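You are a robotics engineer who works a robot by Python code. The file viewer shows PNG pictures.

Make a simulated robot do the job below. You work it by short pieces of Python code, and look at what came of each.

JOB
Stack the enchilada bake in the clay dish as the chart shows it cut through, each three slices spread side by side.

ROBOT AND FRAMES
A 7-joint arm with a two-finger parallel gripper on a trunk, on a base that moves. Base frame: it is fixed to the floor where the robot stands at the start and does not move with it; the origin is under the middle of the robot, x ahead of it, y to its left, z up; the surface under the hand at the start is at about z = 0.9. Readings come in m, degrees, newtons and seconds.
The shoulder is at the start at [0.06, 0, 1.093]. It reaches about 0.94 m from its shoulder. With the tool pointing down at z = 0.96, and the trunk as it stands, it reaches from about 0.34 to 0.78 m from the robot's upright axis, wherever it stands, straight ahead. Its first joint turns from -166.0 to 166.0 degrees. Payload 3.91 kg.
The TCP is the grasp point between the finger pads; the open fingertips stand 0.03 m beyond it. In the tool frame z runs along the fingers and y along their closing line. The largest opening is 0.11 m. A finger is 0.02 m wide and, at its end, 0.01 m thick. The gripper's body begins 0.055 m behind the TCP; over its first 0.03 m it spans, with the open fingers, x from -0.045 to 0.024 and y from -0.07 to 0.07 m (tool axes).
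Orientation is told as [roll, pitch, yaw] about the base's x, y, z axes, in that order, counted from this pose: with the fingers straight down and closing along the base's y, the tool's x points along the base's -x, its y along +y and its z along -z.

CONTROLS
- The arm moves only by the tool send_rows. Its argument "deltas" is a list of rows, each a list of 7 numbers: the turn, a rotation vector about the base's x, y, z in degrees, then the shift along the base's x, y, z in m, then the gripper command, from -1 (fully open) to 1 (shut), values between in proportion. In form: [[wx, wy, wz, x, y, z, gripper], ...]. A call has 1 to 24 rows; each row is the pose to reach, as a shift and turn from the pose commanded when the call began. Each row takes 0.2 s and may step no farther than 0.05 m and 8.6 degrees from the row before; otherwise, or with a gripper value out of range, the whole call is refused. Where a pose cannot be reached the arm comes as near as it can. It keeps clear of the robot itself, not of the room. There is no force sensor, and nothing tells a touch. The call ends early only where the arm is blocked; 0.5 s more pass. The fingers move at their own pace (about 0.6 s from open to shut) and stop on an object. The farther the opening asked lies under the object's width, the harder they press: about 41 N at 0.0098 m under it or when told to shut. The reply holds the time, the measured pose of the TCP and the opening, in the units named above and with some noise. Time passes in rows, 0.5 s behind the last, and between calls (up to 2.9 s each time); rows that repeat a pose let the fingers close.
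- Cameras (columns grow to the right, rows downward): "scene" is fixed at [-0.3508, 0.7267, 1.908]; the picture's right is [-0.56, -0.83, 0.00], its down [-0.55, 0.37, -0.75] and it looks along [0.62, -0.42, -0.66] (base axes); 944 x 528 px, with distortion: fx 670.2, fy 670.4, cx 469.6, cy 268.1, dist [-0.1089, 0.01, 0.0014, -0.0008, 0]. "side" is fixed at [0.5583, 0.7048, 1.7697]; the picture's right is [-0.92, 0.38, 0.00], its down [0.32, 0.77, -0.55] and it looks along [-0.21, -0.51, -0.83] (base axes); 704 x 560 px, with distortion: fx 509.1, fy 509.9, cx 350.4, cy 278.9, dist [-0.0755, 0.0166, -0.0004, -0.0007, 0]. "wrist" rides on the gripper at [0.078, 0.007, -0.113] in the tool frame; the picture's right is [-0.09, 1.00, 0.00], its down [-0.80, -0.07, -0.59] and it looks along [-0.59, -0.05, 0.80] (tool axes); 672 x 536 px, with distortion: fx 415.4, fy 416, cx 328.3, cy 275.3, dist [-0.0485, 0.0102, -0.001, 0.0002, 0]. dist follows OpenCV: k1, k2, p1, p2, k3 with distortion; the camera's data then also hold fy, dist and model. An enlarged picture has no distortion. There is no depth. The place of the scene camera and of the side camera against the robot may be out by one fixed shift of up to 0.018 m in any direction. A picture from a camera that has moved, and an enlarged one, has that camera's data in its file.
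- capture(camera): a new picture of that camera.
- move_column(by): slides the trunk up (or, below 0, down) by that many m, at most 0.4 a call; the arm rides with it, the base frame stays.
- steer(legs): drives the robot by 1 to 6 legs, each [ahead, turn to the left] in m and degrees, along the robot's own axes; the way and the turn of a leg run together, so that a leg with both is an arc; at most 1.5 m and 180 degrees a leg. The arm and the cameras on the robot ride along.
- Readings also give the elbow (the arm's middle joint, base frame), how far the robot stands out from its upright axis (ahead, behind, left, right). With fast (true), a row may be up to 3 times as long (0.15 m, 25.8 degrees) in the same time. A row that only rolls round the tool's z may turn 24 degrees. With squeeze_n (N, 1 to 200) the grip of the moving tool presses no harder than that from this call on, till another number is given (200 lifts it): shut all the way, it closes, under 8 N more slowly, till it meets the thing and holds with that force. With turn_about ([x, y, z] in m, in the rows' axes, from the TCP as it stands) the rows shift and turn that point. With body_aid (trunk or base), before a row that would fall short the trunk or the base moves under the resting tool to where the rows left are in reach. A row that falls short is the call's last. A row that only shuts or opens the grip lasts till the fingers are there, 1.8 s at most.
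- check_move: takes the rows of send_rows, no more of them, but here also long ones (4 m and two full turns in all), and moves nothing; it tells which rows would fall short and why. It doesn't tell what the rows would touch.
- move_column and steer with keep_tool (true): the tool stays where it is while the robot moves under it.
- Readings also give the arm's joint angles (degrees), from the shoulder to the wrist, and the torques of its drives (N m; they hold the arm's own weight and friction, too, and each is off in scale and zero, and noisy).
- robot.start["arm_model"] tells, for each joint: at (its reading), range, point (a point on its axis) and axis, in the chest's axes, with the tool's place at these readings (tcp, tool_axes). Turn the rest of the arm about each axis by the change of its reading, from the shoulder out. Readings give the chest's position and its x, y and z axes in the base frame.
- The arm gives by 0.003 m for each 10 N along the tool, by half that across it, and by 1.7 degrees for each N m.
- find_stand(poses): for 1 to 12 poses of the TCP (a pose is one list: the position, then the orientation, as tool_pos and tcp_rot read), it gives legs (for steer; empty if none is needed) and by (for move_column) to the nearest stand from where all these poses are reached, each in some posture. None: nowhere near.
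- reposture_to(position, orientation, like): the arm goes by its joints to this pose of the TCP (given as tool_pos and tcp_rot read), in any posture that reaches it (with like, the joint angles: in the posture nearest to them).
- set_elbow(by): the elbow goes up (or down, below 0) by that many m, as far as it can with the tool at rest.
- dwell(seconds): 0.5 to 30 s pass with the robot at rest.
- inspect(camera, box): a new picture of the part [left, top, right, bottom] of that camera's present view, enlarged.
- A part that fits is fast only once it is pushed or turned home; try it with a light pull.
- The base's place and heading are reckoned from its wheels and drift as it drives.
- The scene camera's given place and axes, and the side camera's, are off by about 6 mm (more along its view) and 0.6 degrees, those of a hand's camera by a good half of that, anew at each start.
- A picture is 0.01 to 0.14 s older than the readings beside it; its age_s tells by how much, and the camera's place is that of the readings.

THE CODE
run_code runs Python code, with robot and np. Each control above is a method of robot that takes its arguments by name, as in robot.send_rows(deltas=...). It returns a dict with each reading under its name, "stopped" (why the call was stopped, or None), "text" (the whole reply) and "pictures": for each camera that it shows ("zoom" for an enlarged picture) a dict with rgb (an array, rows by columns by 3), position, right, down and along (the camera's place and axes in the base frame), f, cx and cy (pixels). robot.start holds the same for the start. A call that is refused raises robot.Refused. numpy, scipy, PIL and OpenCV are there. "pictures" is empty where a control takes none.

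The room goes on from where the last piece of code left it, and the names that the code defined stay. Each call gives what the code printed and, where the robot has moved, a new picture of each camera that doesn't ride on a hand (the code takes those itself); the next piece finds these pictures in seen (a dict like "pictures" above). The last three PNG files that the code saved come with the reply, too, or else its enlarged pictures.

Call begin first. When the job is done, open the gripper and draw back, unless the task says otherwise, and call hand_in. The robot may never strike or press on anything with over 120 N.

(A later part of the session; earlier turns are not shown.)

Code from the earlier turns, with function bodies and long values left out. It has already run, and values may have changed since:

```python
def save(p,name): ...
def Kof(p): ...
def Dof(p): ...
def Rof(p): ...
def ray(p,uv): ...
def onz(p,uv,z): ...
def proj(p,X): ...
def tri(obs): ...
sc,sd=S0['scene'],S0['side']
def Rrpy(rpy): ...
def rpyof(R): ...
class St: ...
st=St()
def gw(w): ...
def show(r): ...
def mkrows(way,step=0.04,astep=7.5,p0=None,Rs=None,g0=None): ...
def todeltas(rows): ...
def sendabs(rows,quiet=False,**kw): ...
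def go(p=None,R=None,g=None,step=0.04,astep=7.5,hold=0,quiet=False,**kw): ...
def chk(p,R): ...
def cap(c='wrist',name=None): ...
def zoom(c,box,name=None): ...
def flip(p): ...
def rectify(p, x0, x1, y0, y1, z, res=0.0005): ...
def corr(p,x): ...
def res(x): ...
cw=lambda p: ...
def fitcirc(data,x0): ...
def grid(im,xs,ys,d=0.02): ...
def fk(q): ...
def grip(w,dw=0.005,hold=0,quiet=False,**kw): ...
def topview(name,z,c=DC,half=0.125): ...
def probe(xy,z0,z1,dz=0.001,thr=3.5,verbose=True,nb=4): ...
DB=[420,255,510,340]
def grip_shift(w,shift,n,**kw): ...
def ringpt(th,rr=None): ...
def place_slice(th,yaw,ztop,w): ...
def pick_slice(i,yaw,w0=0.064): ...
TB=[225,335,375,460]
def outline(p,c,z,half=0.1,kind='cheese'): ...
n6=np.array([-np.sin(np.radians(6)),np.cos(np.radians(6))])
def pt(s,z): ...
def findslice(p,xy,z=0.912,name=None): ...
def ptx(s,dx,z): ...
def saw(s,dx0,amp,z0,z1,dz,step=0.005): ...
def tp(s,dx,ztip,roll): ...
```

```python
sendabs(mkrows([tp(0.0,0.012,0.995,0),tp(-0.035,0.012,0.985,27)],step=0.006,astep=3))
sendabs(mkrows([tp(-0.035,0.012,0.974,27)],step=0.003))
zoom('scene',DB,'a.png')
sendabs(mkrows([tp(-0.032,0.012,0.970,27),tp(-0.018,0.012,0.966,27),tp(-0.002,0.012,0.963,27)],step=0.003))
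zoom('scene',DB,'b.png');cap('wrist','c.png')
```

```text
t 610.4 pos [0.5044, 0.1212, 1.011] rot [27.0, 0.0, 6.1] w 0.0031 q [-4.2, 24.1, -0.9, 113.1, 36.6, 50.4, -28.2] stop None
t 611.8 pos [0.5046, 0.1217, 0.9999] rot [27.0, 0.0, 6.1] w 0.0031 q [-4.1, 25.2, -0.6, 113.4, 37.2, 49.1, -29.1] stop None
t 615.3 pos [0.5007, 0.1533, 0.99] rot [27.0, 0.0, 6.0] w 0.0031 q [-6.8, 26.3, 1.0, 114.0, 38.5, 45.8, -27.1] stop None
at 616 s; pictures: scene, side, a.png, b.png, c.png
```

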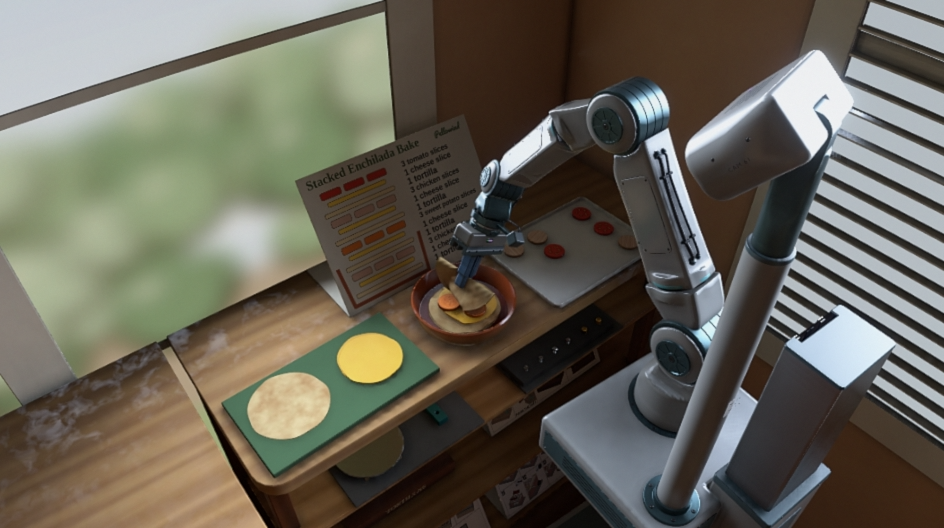

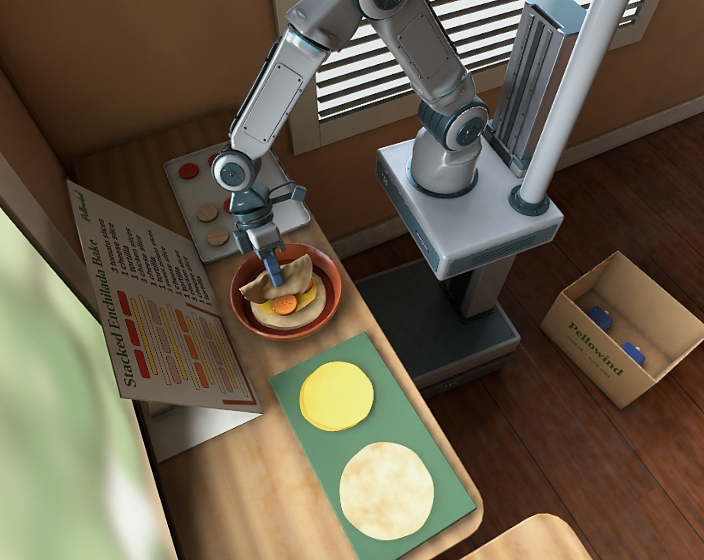

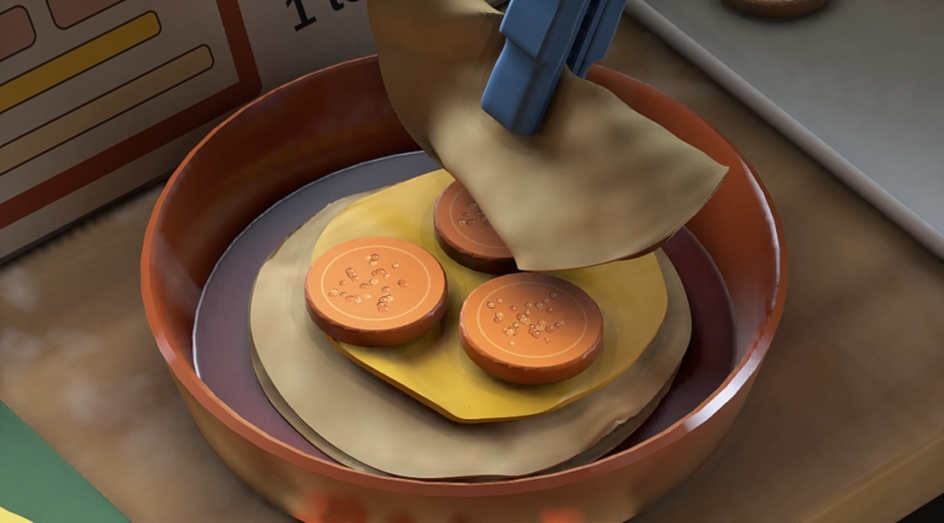

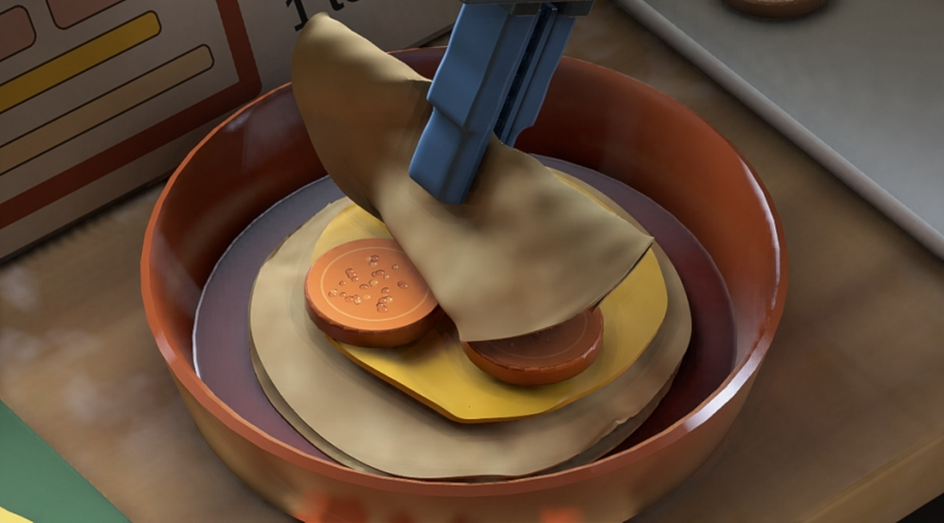

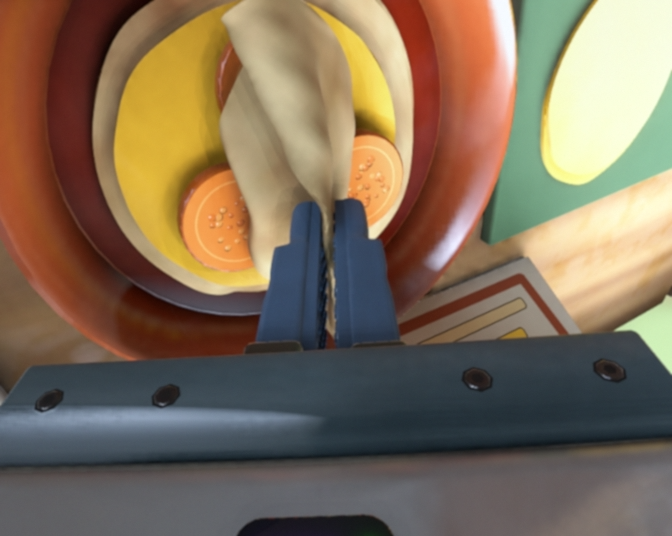

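```python
zoom('side',[240,255,325,325],'a.png');zoom('scene',[432,265,497,320],'b.png');zoom('wrist',[200,0,440,260],'c.png')
```

```text
at 616 s; pictures: a.png, b.png, c.png
```

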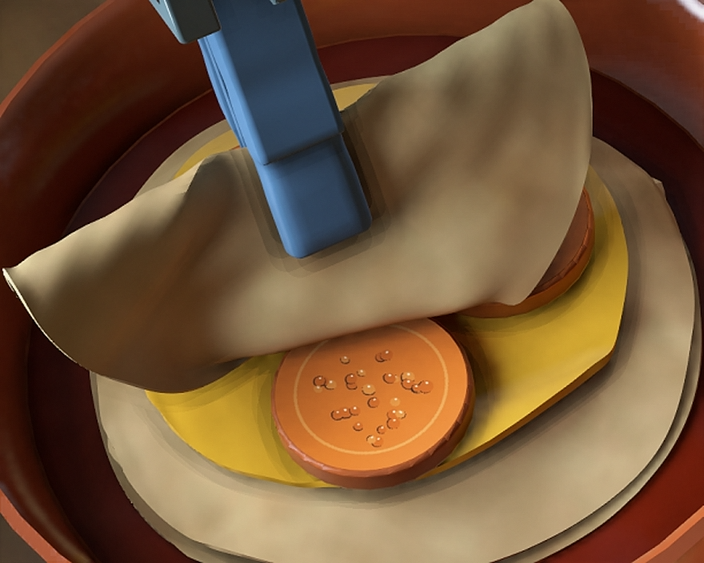

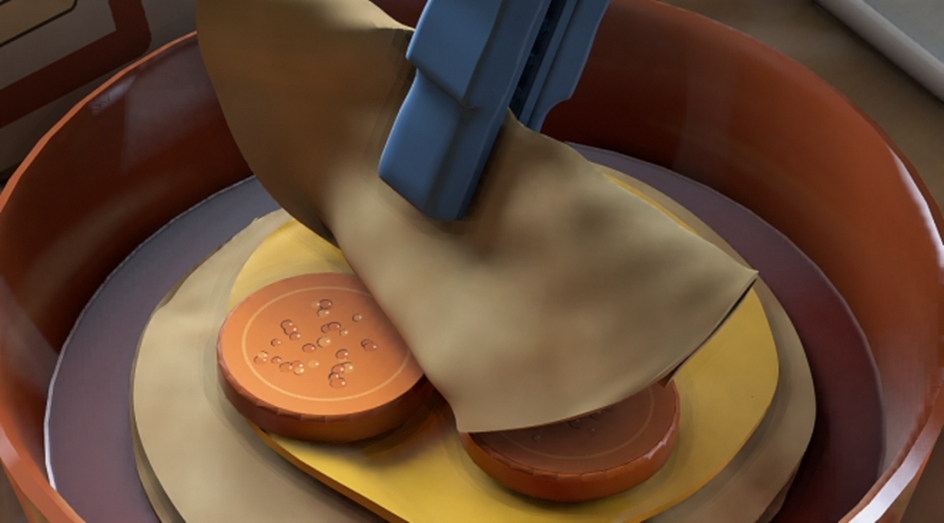

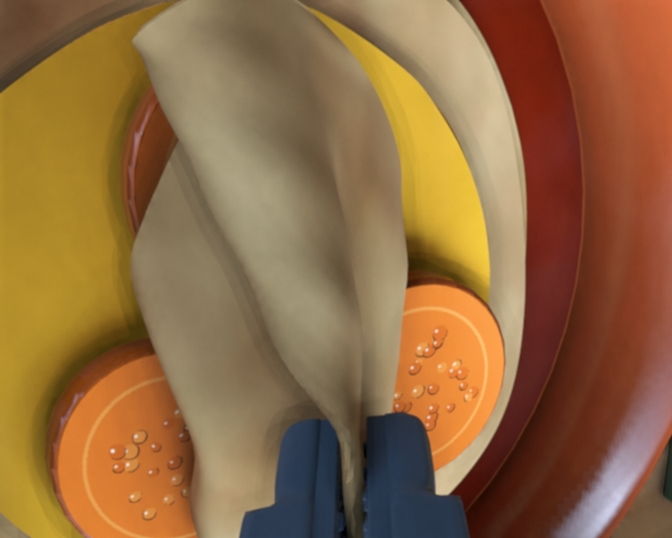

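```python
sendabs(mkrows([tp(-0.006,0.012,0.990,27)],step=0.004),quiet=True)
sendabs(mkrows([tp(0.056,0.012,0.990,6)],step=0.006,astep=3),quiet=True)
sendabs(mkrows([tp(0.056,0.012,0.975,6)],step=0.003))
DB2=[405,245,505,340]
zoom('scene',DB2,'a.png')
sendabs(mkrows([tp(0.058,0.012,0.970,6),tp(0.064,0.011,0.962,6)],step=0.002))
zoom('scene',DB2,'b.png');cap('wrist','c.png')
```

```text
t 622.0 pos [0.4953, 0.2211, 1.0041] rot [6.3, 0.1, 6.0] w 0.0031 q [-30.1, 25.7, -7.0, 107.4, 12.6, 45.9, 9.1] stop None
t 624.2 pos [0.4927, 0.2297, 0.9908] rot [6.3, 0.1, 6.0] w 0.0031 q [-30.6, 27.2, -6.5, 107.7, 12.9, 44.1, 9.6] stop None
at 624 s; pictures: scene, side, a.png, b.png, c.png
```

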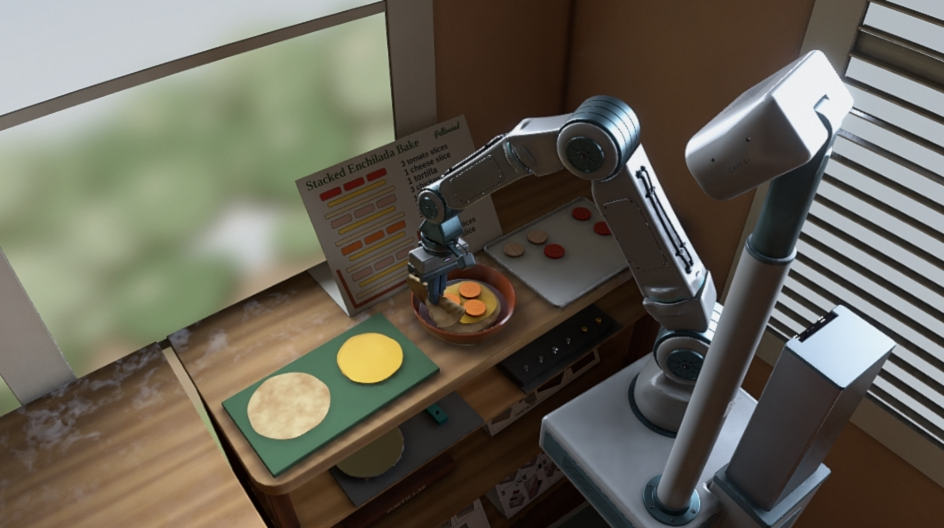

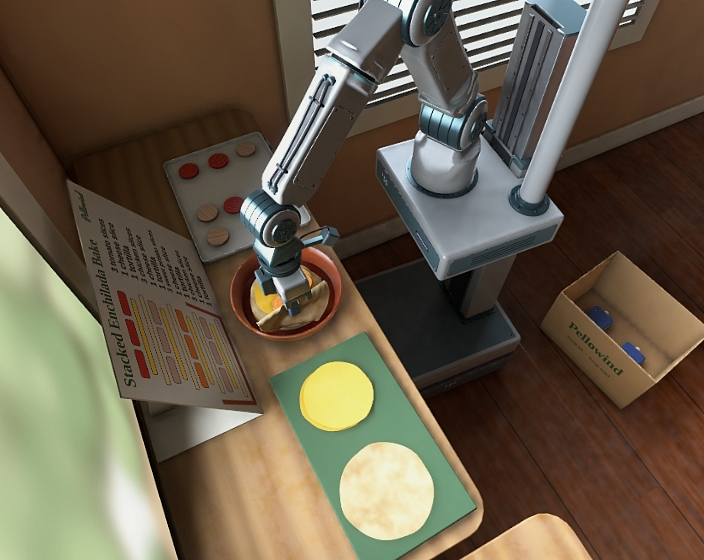

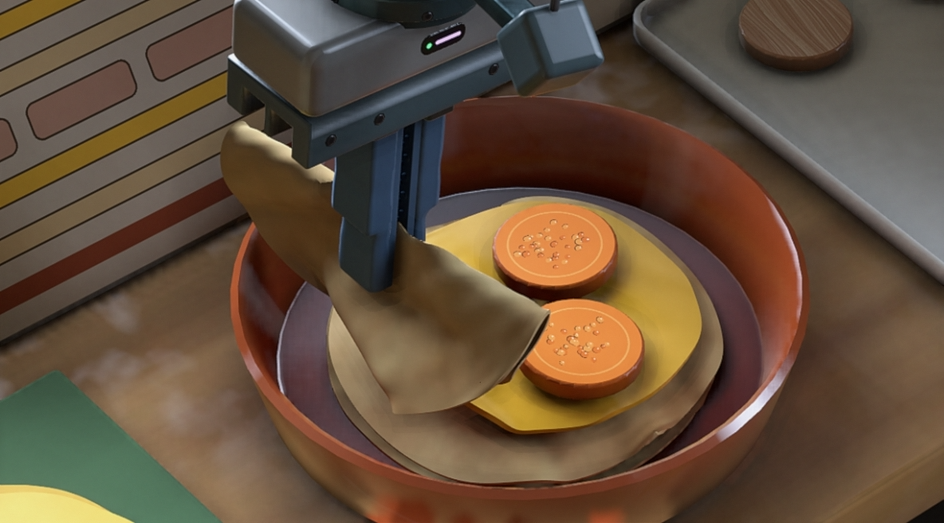

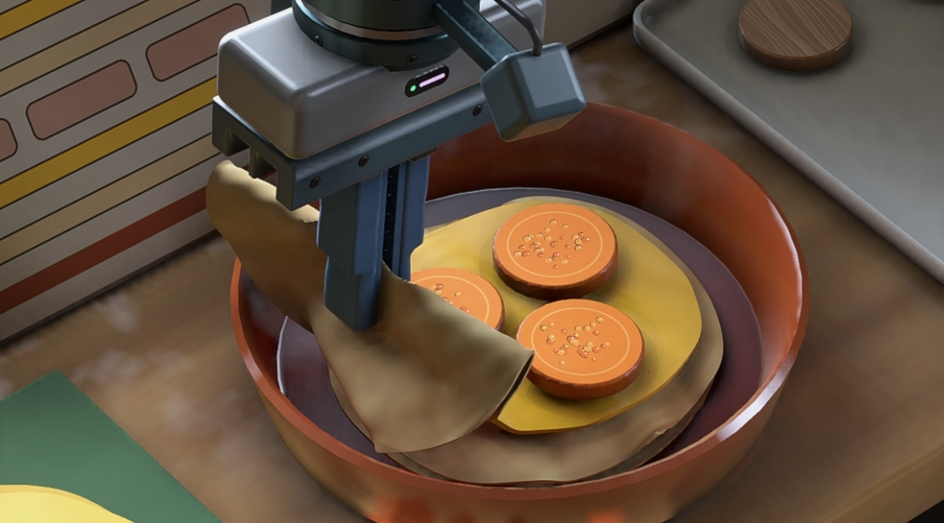

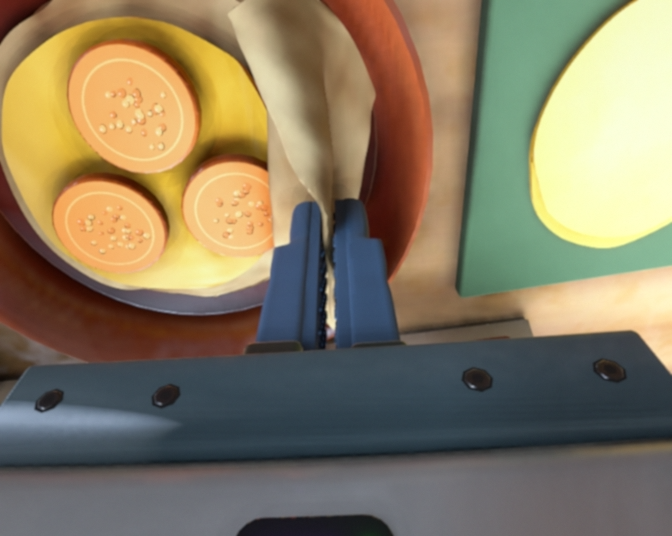

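```python
sendabs(mkrows([tp(0.063,0.010,0.956,6)],step=0.002))
cap('wrist','a.png')
sendabs(mkrows([tp(0.050,0.008,0.951,4)],step=0.002))
zoom('scene',DB2,'b.png');cap('wrist','c.png')
```

```text
t 625.4 pos [0.4911, 0.2283, 0.984] rot [6.3, 0.1, 5.9] w 0.0031 q [-30.5, 27.7, -6.4, 108.1, 13.1, 43.1, 9.3] stop None
t 627.3 pos [0.4906, 0.2162, 0.9817] rot [4.2, -0.2, 6.2] w 0.0031 q [-31.1, 27.6, -7.6, 109.1, 11.1, 42.6, 10.2] stop None
at 627 s; pictures: scene, side, a.png, b.png, c.png
```

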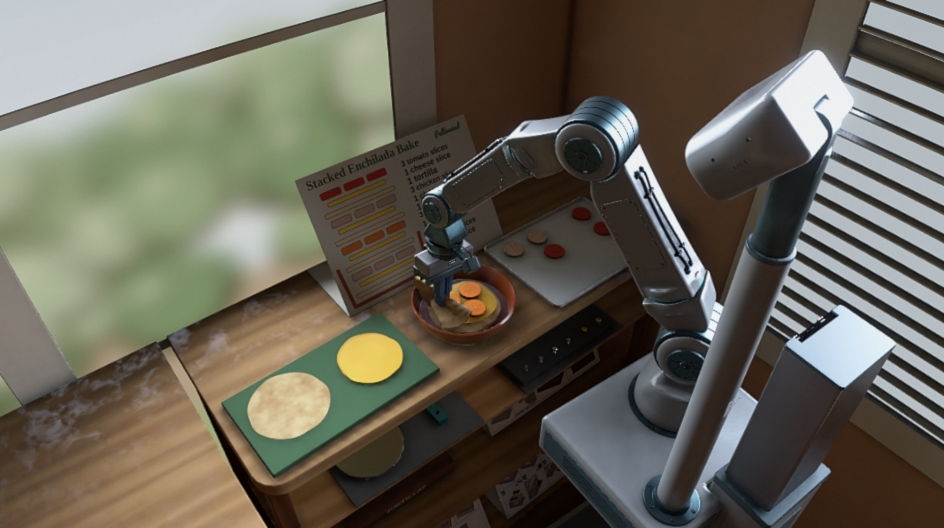

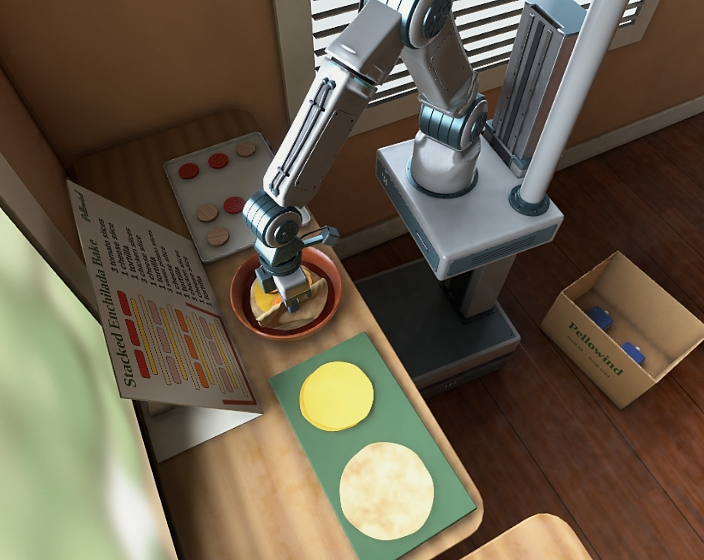

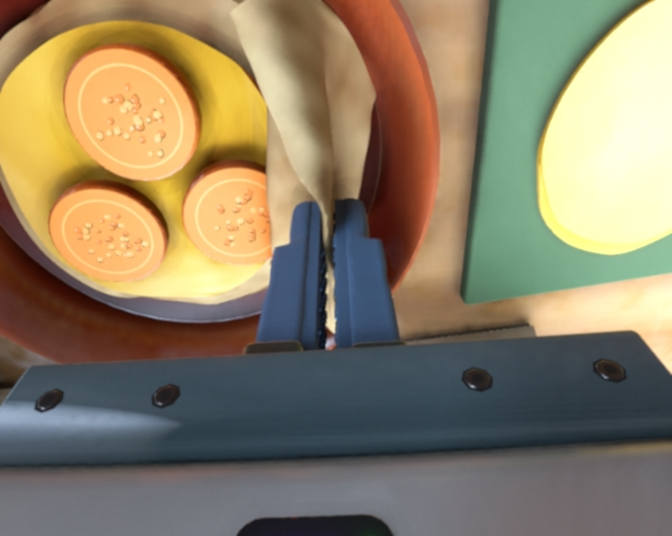

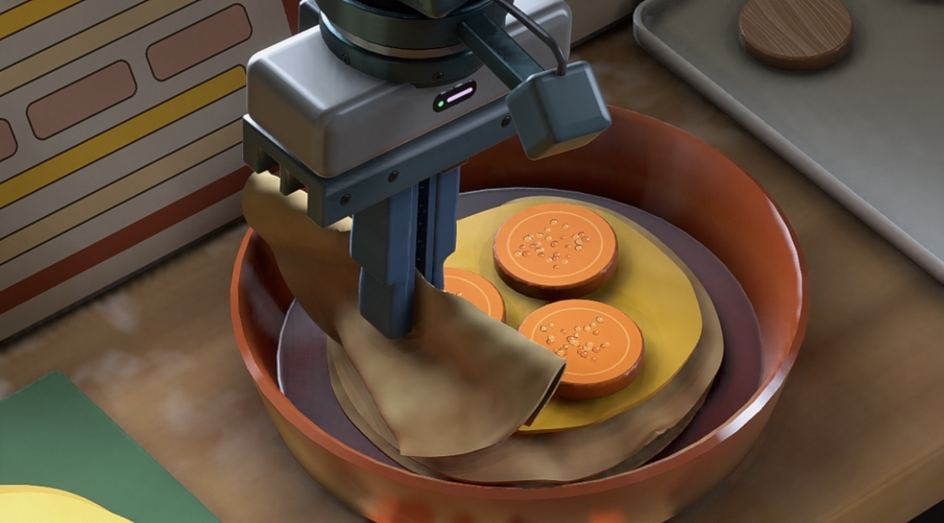

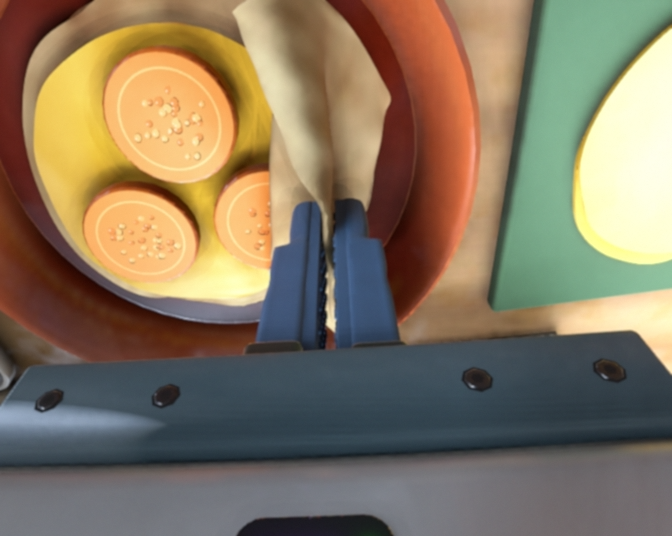

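```python
sendabs(mkrows([tp(0.058,0.008,0.965,4),tp(0.056,0.008,1.04,0)],step=0.006),quiet=True)
go([0.43,0.42,1.08],step=0.02,quiet=True)
print(chk([0.42,0.42,1.08],[0,40,-24]))
go([0.42,0.42,1.08],[0,40,-22],astep=4)
c=proj(sc,[0.40,0.43,1.06]);zoom('scene',[c[0]-50,c[1]-35,c[0]+50,c[1]+40],'a.png')
c=proj(sd,[0.40,0.43,1.06]);zoom('side',[c[0]-70,c[1]-55,c[0]+70,c[1]+55],'b.png')
```

```text
every row is in reach
t 637.1 pos [0.4186, 0.42, 1.0793] rot [-0.1, 40.2, -22.4] w 0.0031 q [-37.9, 40.8, -0.7, 75.5, 34.3, 87.6, 50.6] stop None
at 637 s; pictures: scene, side, a.png, b.png
```

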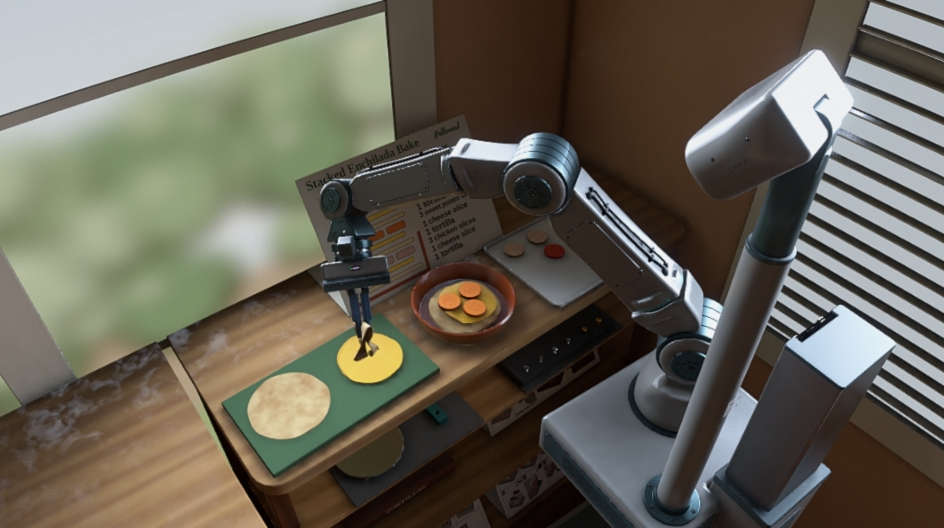

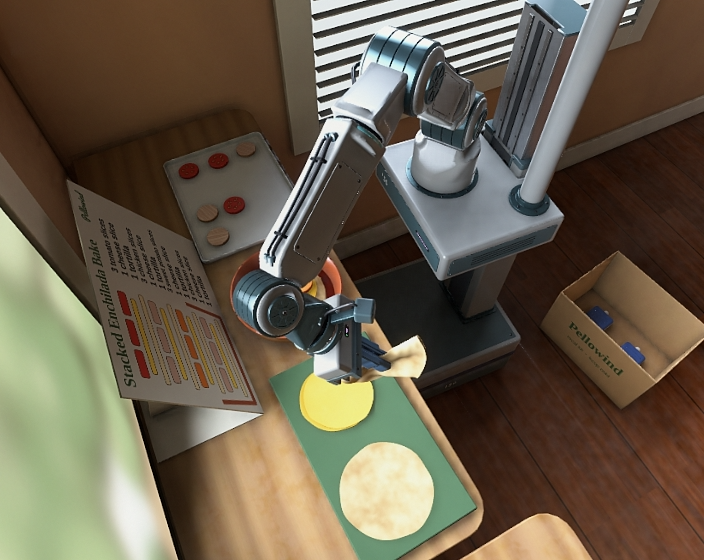

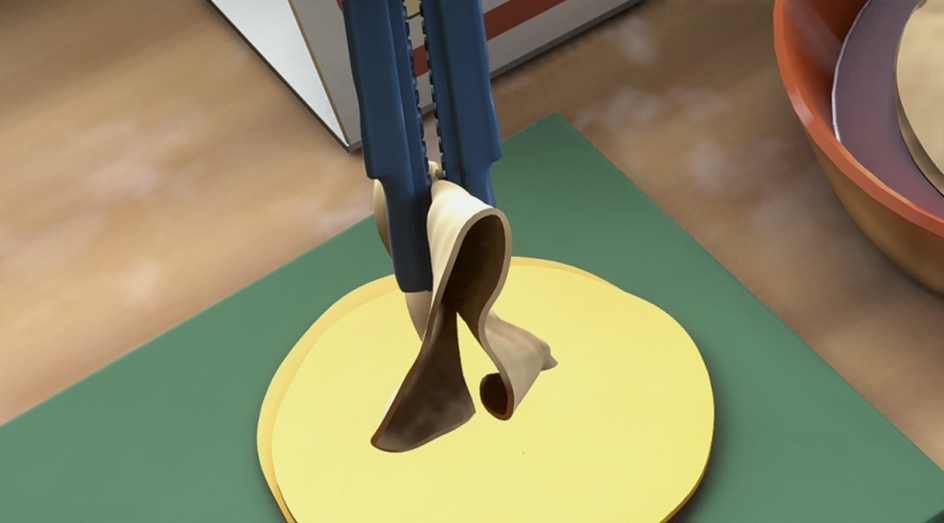

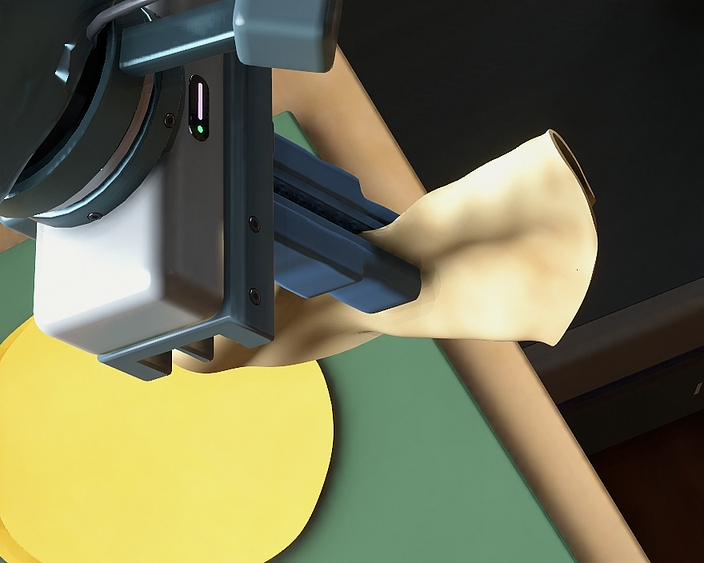

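```python
print(chk([0.40,0.42,1.10],[0,70,-22]))
go([0.40,0.42,1.10],[0,68,-22],astep=4)
c=proj(sc,[0.365,0.435,1.085]);zoom('scene',[c[0]-55,c[1]-45,c[0]+55,c[1]+45],'a.png')
go([0.40,0.42,1.10],[0,68,-42],astep=4)
c=proj(sc,[0.37,0.445,1.085]);zoom('scene',[c[0]-55,c[1]-45,c[0]+55,c[1]+45],'b.png')
c=proj(sd,[0.37,0.445,1.085]);zoom('side',[c[0]-70,c[1]-55,c[0]+70,c[1]+55],'c.png')
```

```text
every row is in reach
t 639.5 pos [0.3996, 0.42, 1.0997] rot [-0.4, 68.0, -22.2] w 0.0031 q [-31.0, 47.2, 5.4, 74.0, 49.9, 102.6, 49.0] stop None
t 641.1 pos [0.3993, 0.4199, 1.1002] rot [-0.5, 68.2, -42.3] w 0.0031 q [-28.5, 38.8, 4.2, 90.1, 60.9, 86.8, 49.4] stop None
at 642 s; pictures: scene, side, a.png, b.png, c.png
```

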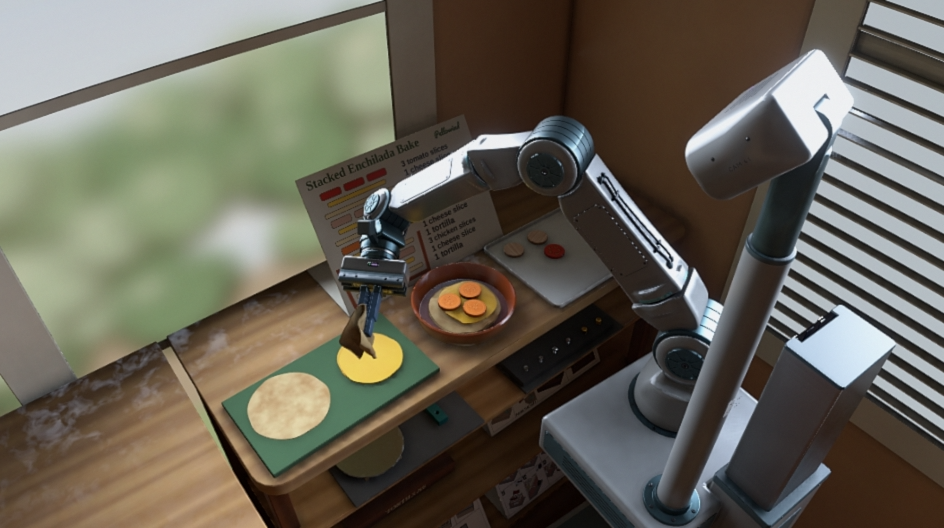

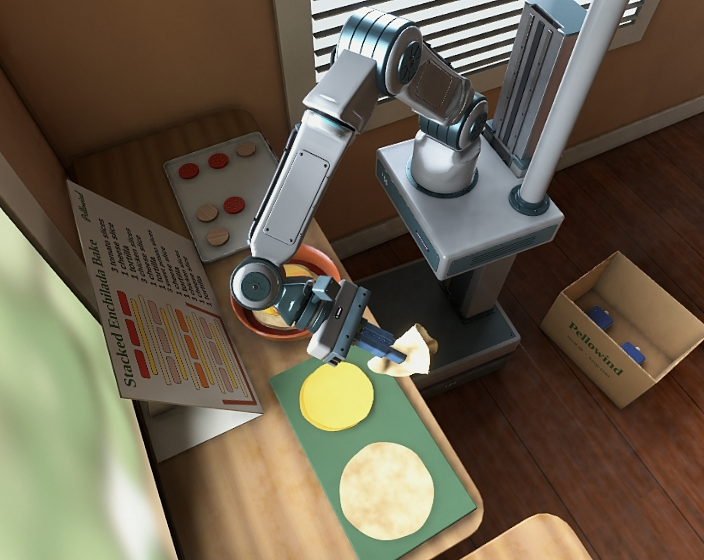

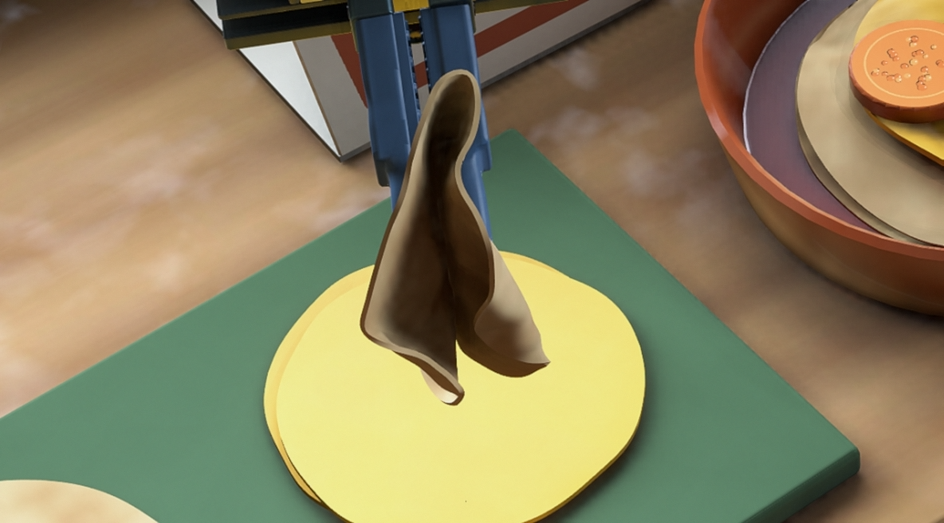

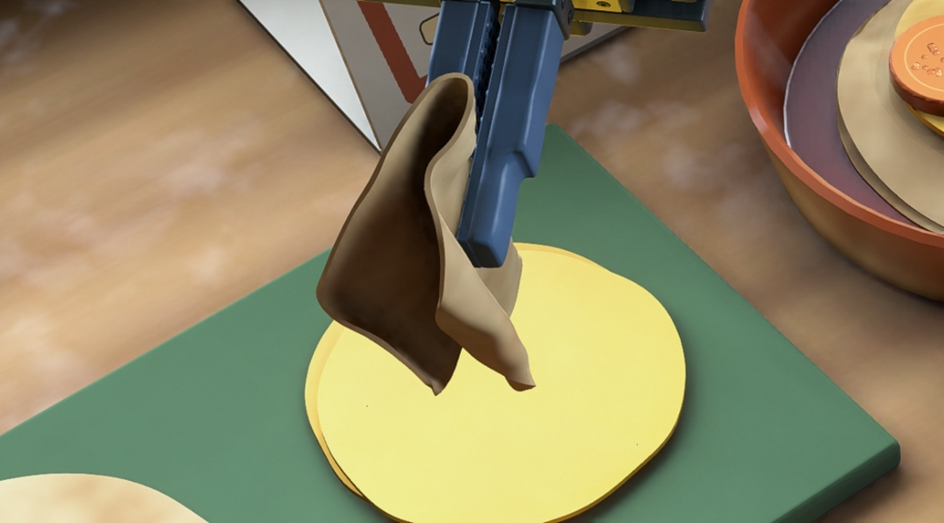

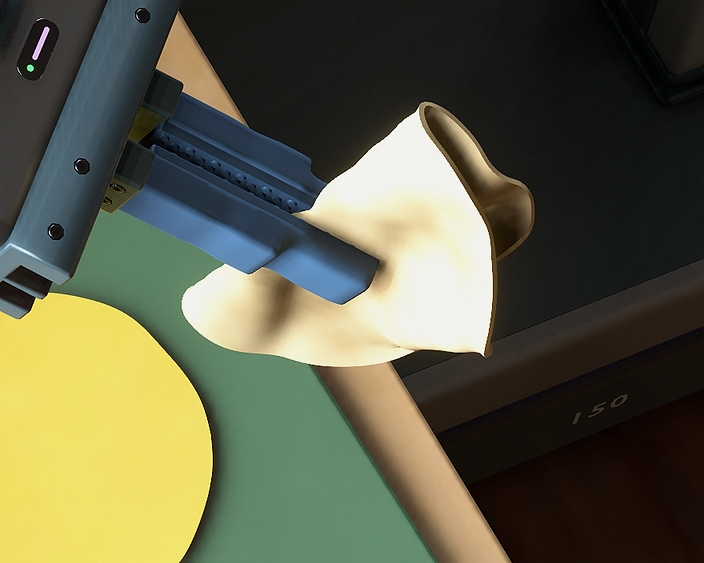

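```python
go([0.42,0.42,1.09],[0,30,-22],astep=5,quiet=True)
go([0.44,0.48,1.07],[0,0,6],astep=5,step=0.015,quiet=True)
BC=np.array([0.459,0.572])
def tb(s,dx,ztip,roll):
    R=Rrpy([roll,0,6]);tip=np.array([*(BC+n6*s+np.array([n6[1],-n6[0]])*dx),ztip]);return (tip-0.03*R[:,2],R,None)
a=tb(0.05,-0.005,0.97,40);print(chk(a[0],a[1]))
sendabs(mkrows([tb(0.02,-0.005,1.0,20),tb(0.05,-0.005,0.97,40)],step=0.012,astep=4))
TB2=[225,340,365,460]
zoom('scene',TB2,'a.png')
sendabs(mkrows([tb(0.047,-0.005,0.950,40),tb(0.028,-0.005,0.931,40)],step=0.003))
zoom('scene',TB2,'b.png');zoom('side',[325,425,465,550],'c.png')
```

```text
every row is in reach
t 650.3 pos [0.4493, 0.6022, 0.9926] rot [40.2, -0.2, 5.9] w 0.0031 q [-39.3, 49.6, 17.1, 76.0, 31.8, 31.4, 17.4] stop None
t 654.6 pos [0.453, 0.5797, 0.9529] rot [40.1, -0.2, 6.0] w 0.0031 q [-35.2, 51.6, 20.6, 80.8, 33.2, 26.6, 11.6] stop None
at 655 s; pictures: scene, side, a.png, b.png, c.png
```

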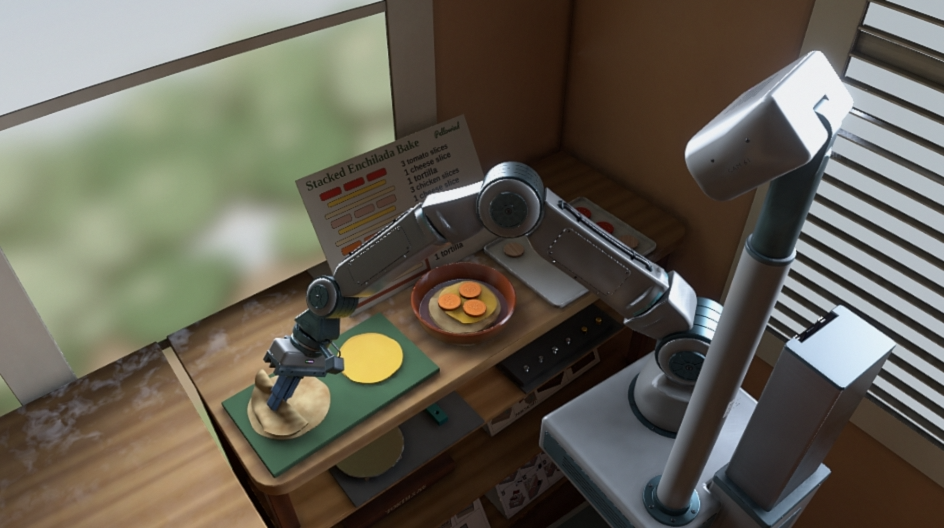

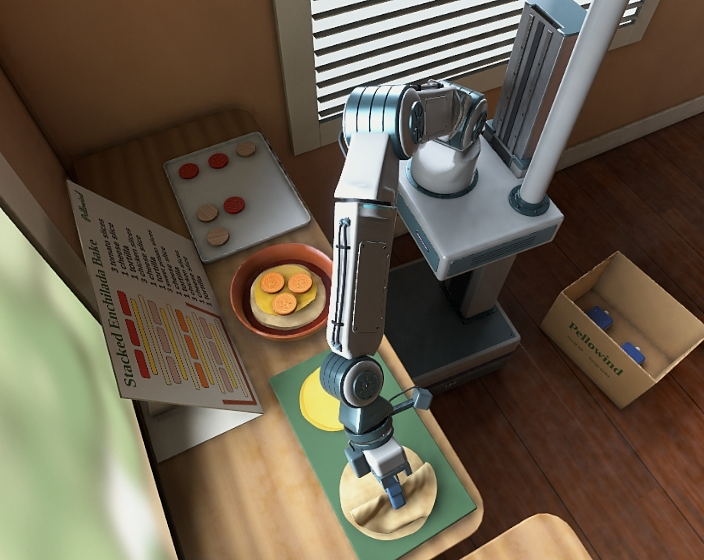

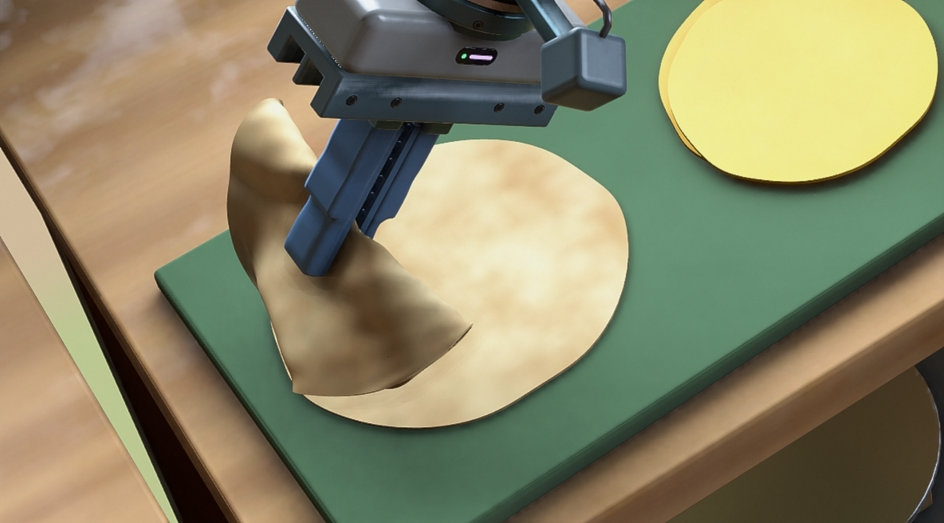

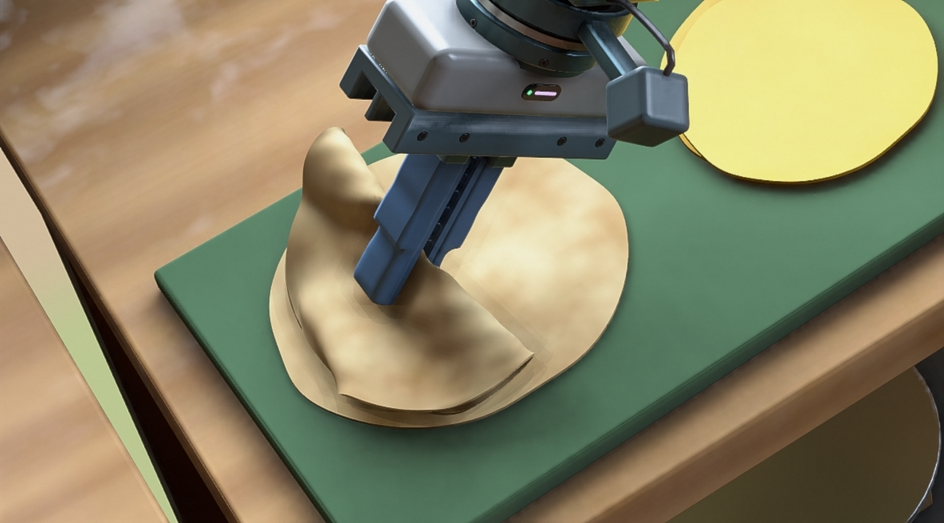

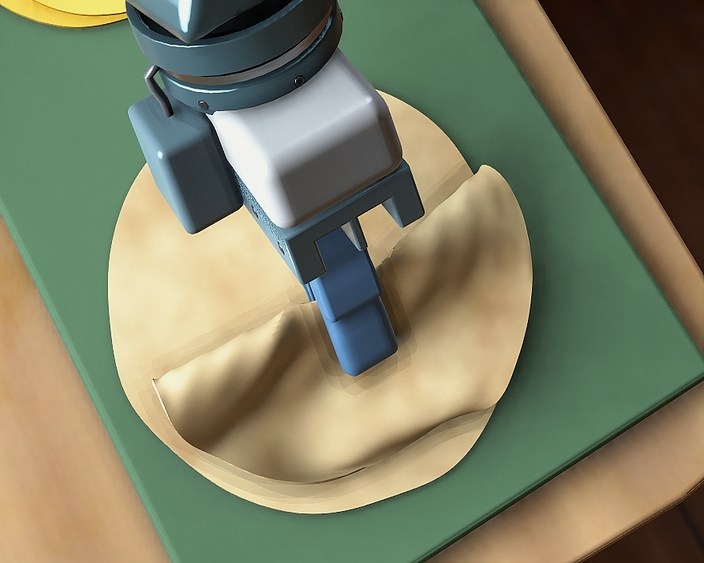

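```python
print(st.p, st.g)
zoom('side',[325,425,465,550],'a.png'); zoom('scene',TB,'b.png'); cap('wrist','c.png')
```

```text
[0.4531 0.5801 0.954 ] 0.9636363636363636
at 655 s; pictures: a.png, b.png, c.png
```

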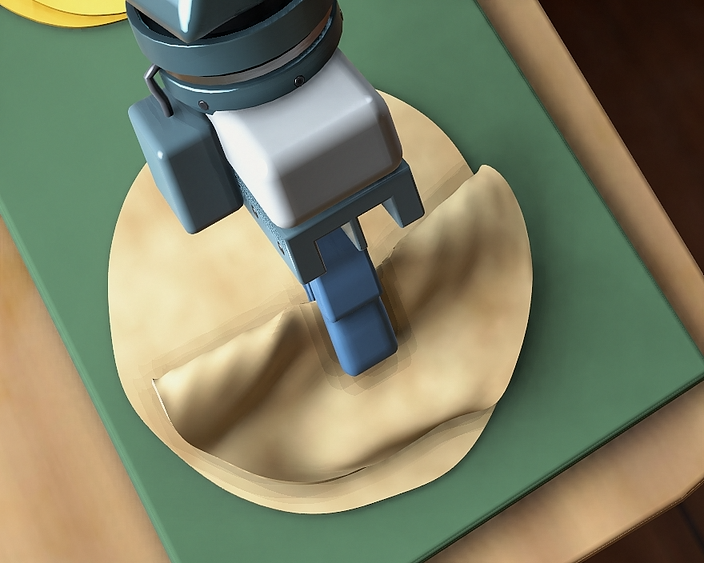

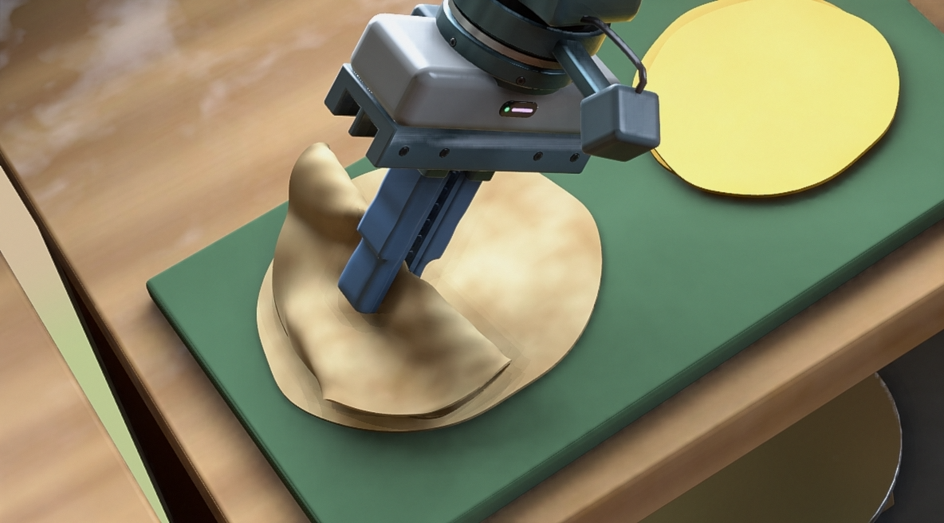

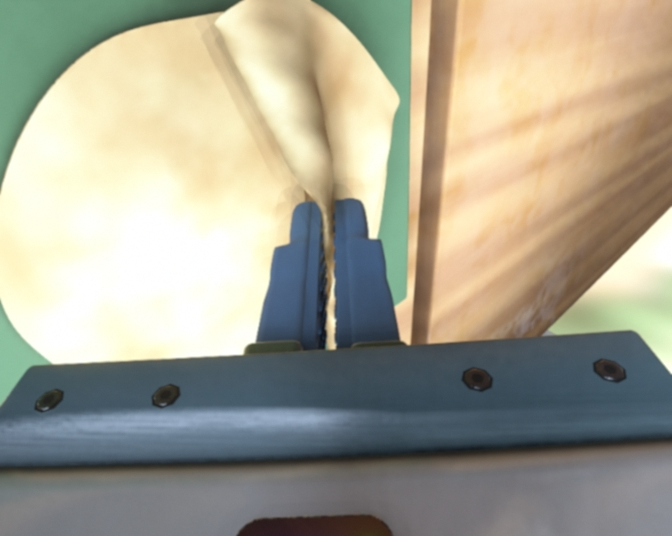

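```python
sendabs(mkrows([tb(0.022,-0.004,0.931,42)],step=0.003,astep=2))
grip(0.016,dw=0.004,hold=2)
zoom('side',[325,425,465,550],'a.png'); zoom('scene',TB,'b.png'); cap('wrist','c.png')
```

```text
t 655.8 pos [0.4542, 0.5748, 0.9527] rot [42.1, -0.1, 6.0] w 0.0031 q [-31.8, 51.9, 24.2, 82.7, 34.7, 24.8, 7.9] stop None
t 657.5 pos [0.4541, 0.5745, 0.9531] rot [42.1, -0.1, 6.0] w 0.0158 q [-31.9, 51.8, 24.0, 82.7, 34.6, 24.9, 8.1] stop None
  tq [-1.18, -20.66, 3.46, -7.03, 0.24, 0.1, 0.06]
at 658 s; pictures: scene, side, a.png, b.png, c.png
```

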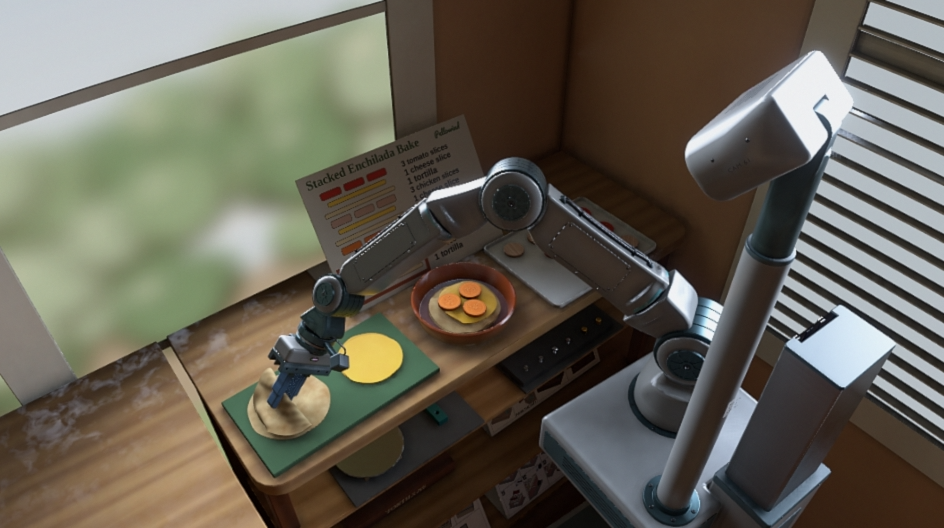

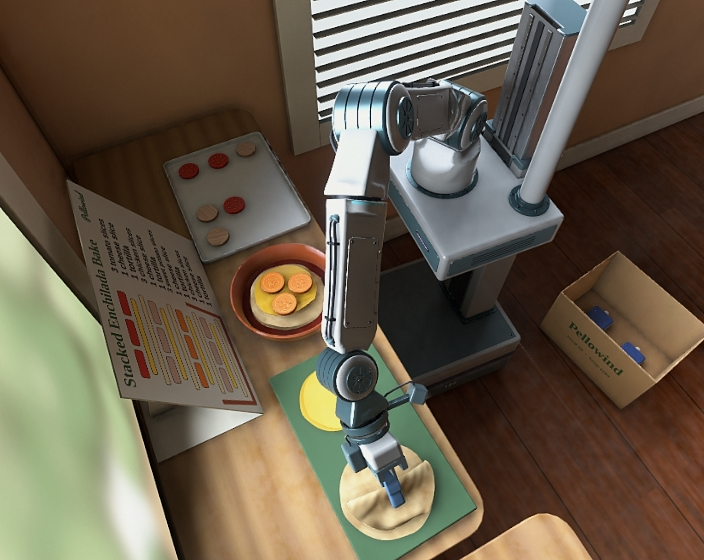

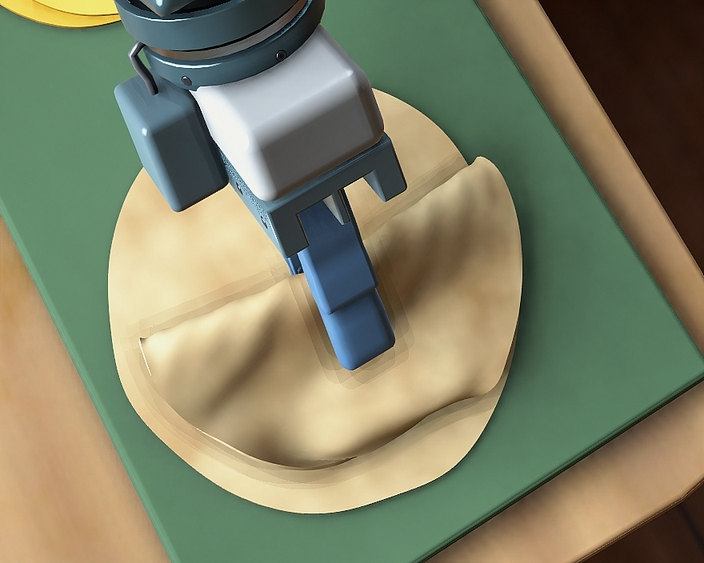

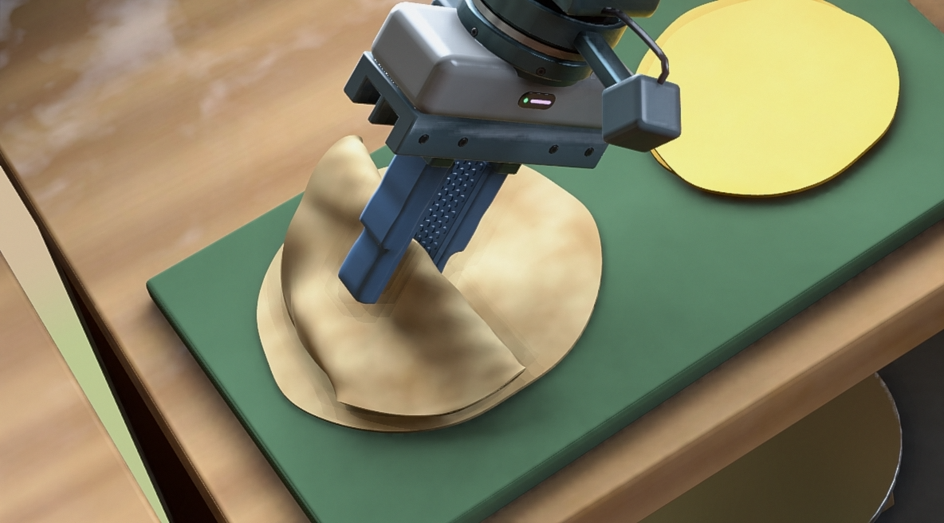

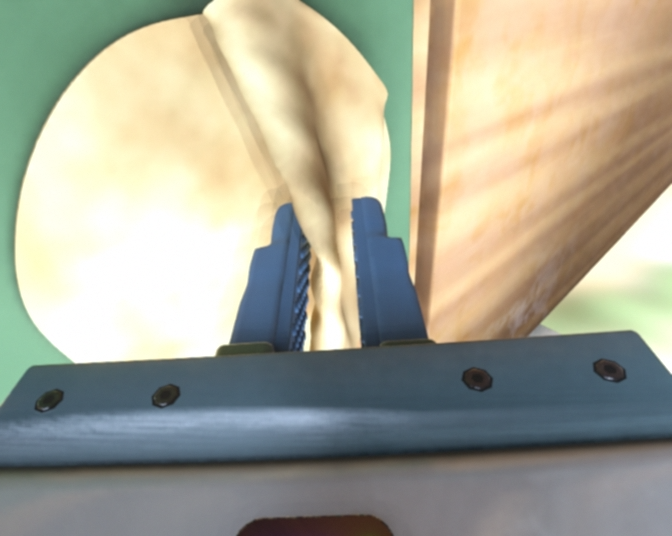

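```python
sendabs(mkrows([tb(0.008,-0.004,0.938,42),tb(-0.02,-0.004,0.955,42),tb(-0.04,-0.004,1.0,30)],step=0.005,astep=3))
zoom('side',[325,425,465,550],'a.png'); zoom('scene',TB,'b.png'); cap('wrist','c.png')
```

```text
t 662.5 pos [0.4602, 0.518, 1.0251] rot [29.7, 0.0, 6.0] w 0.0158 q [-38.1, 39.8, 11.2, 83.4, 24.3, 40.2, 23.2] stop None
at 663 s; pictures: scene, side, a.png, b.png, c.png
```

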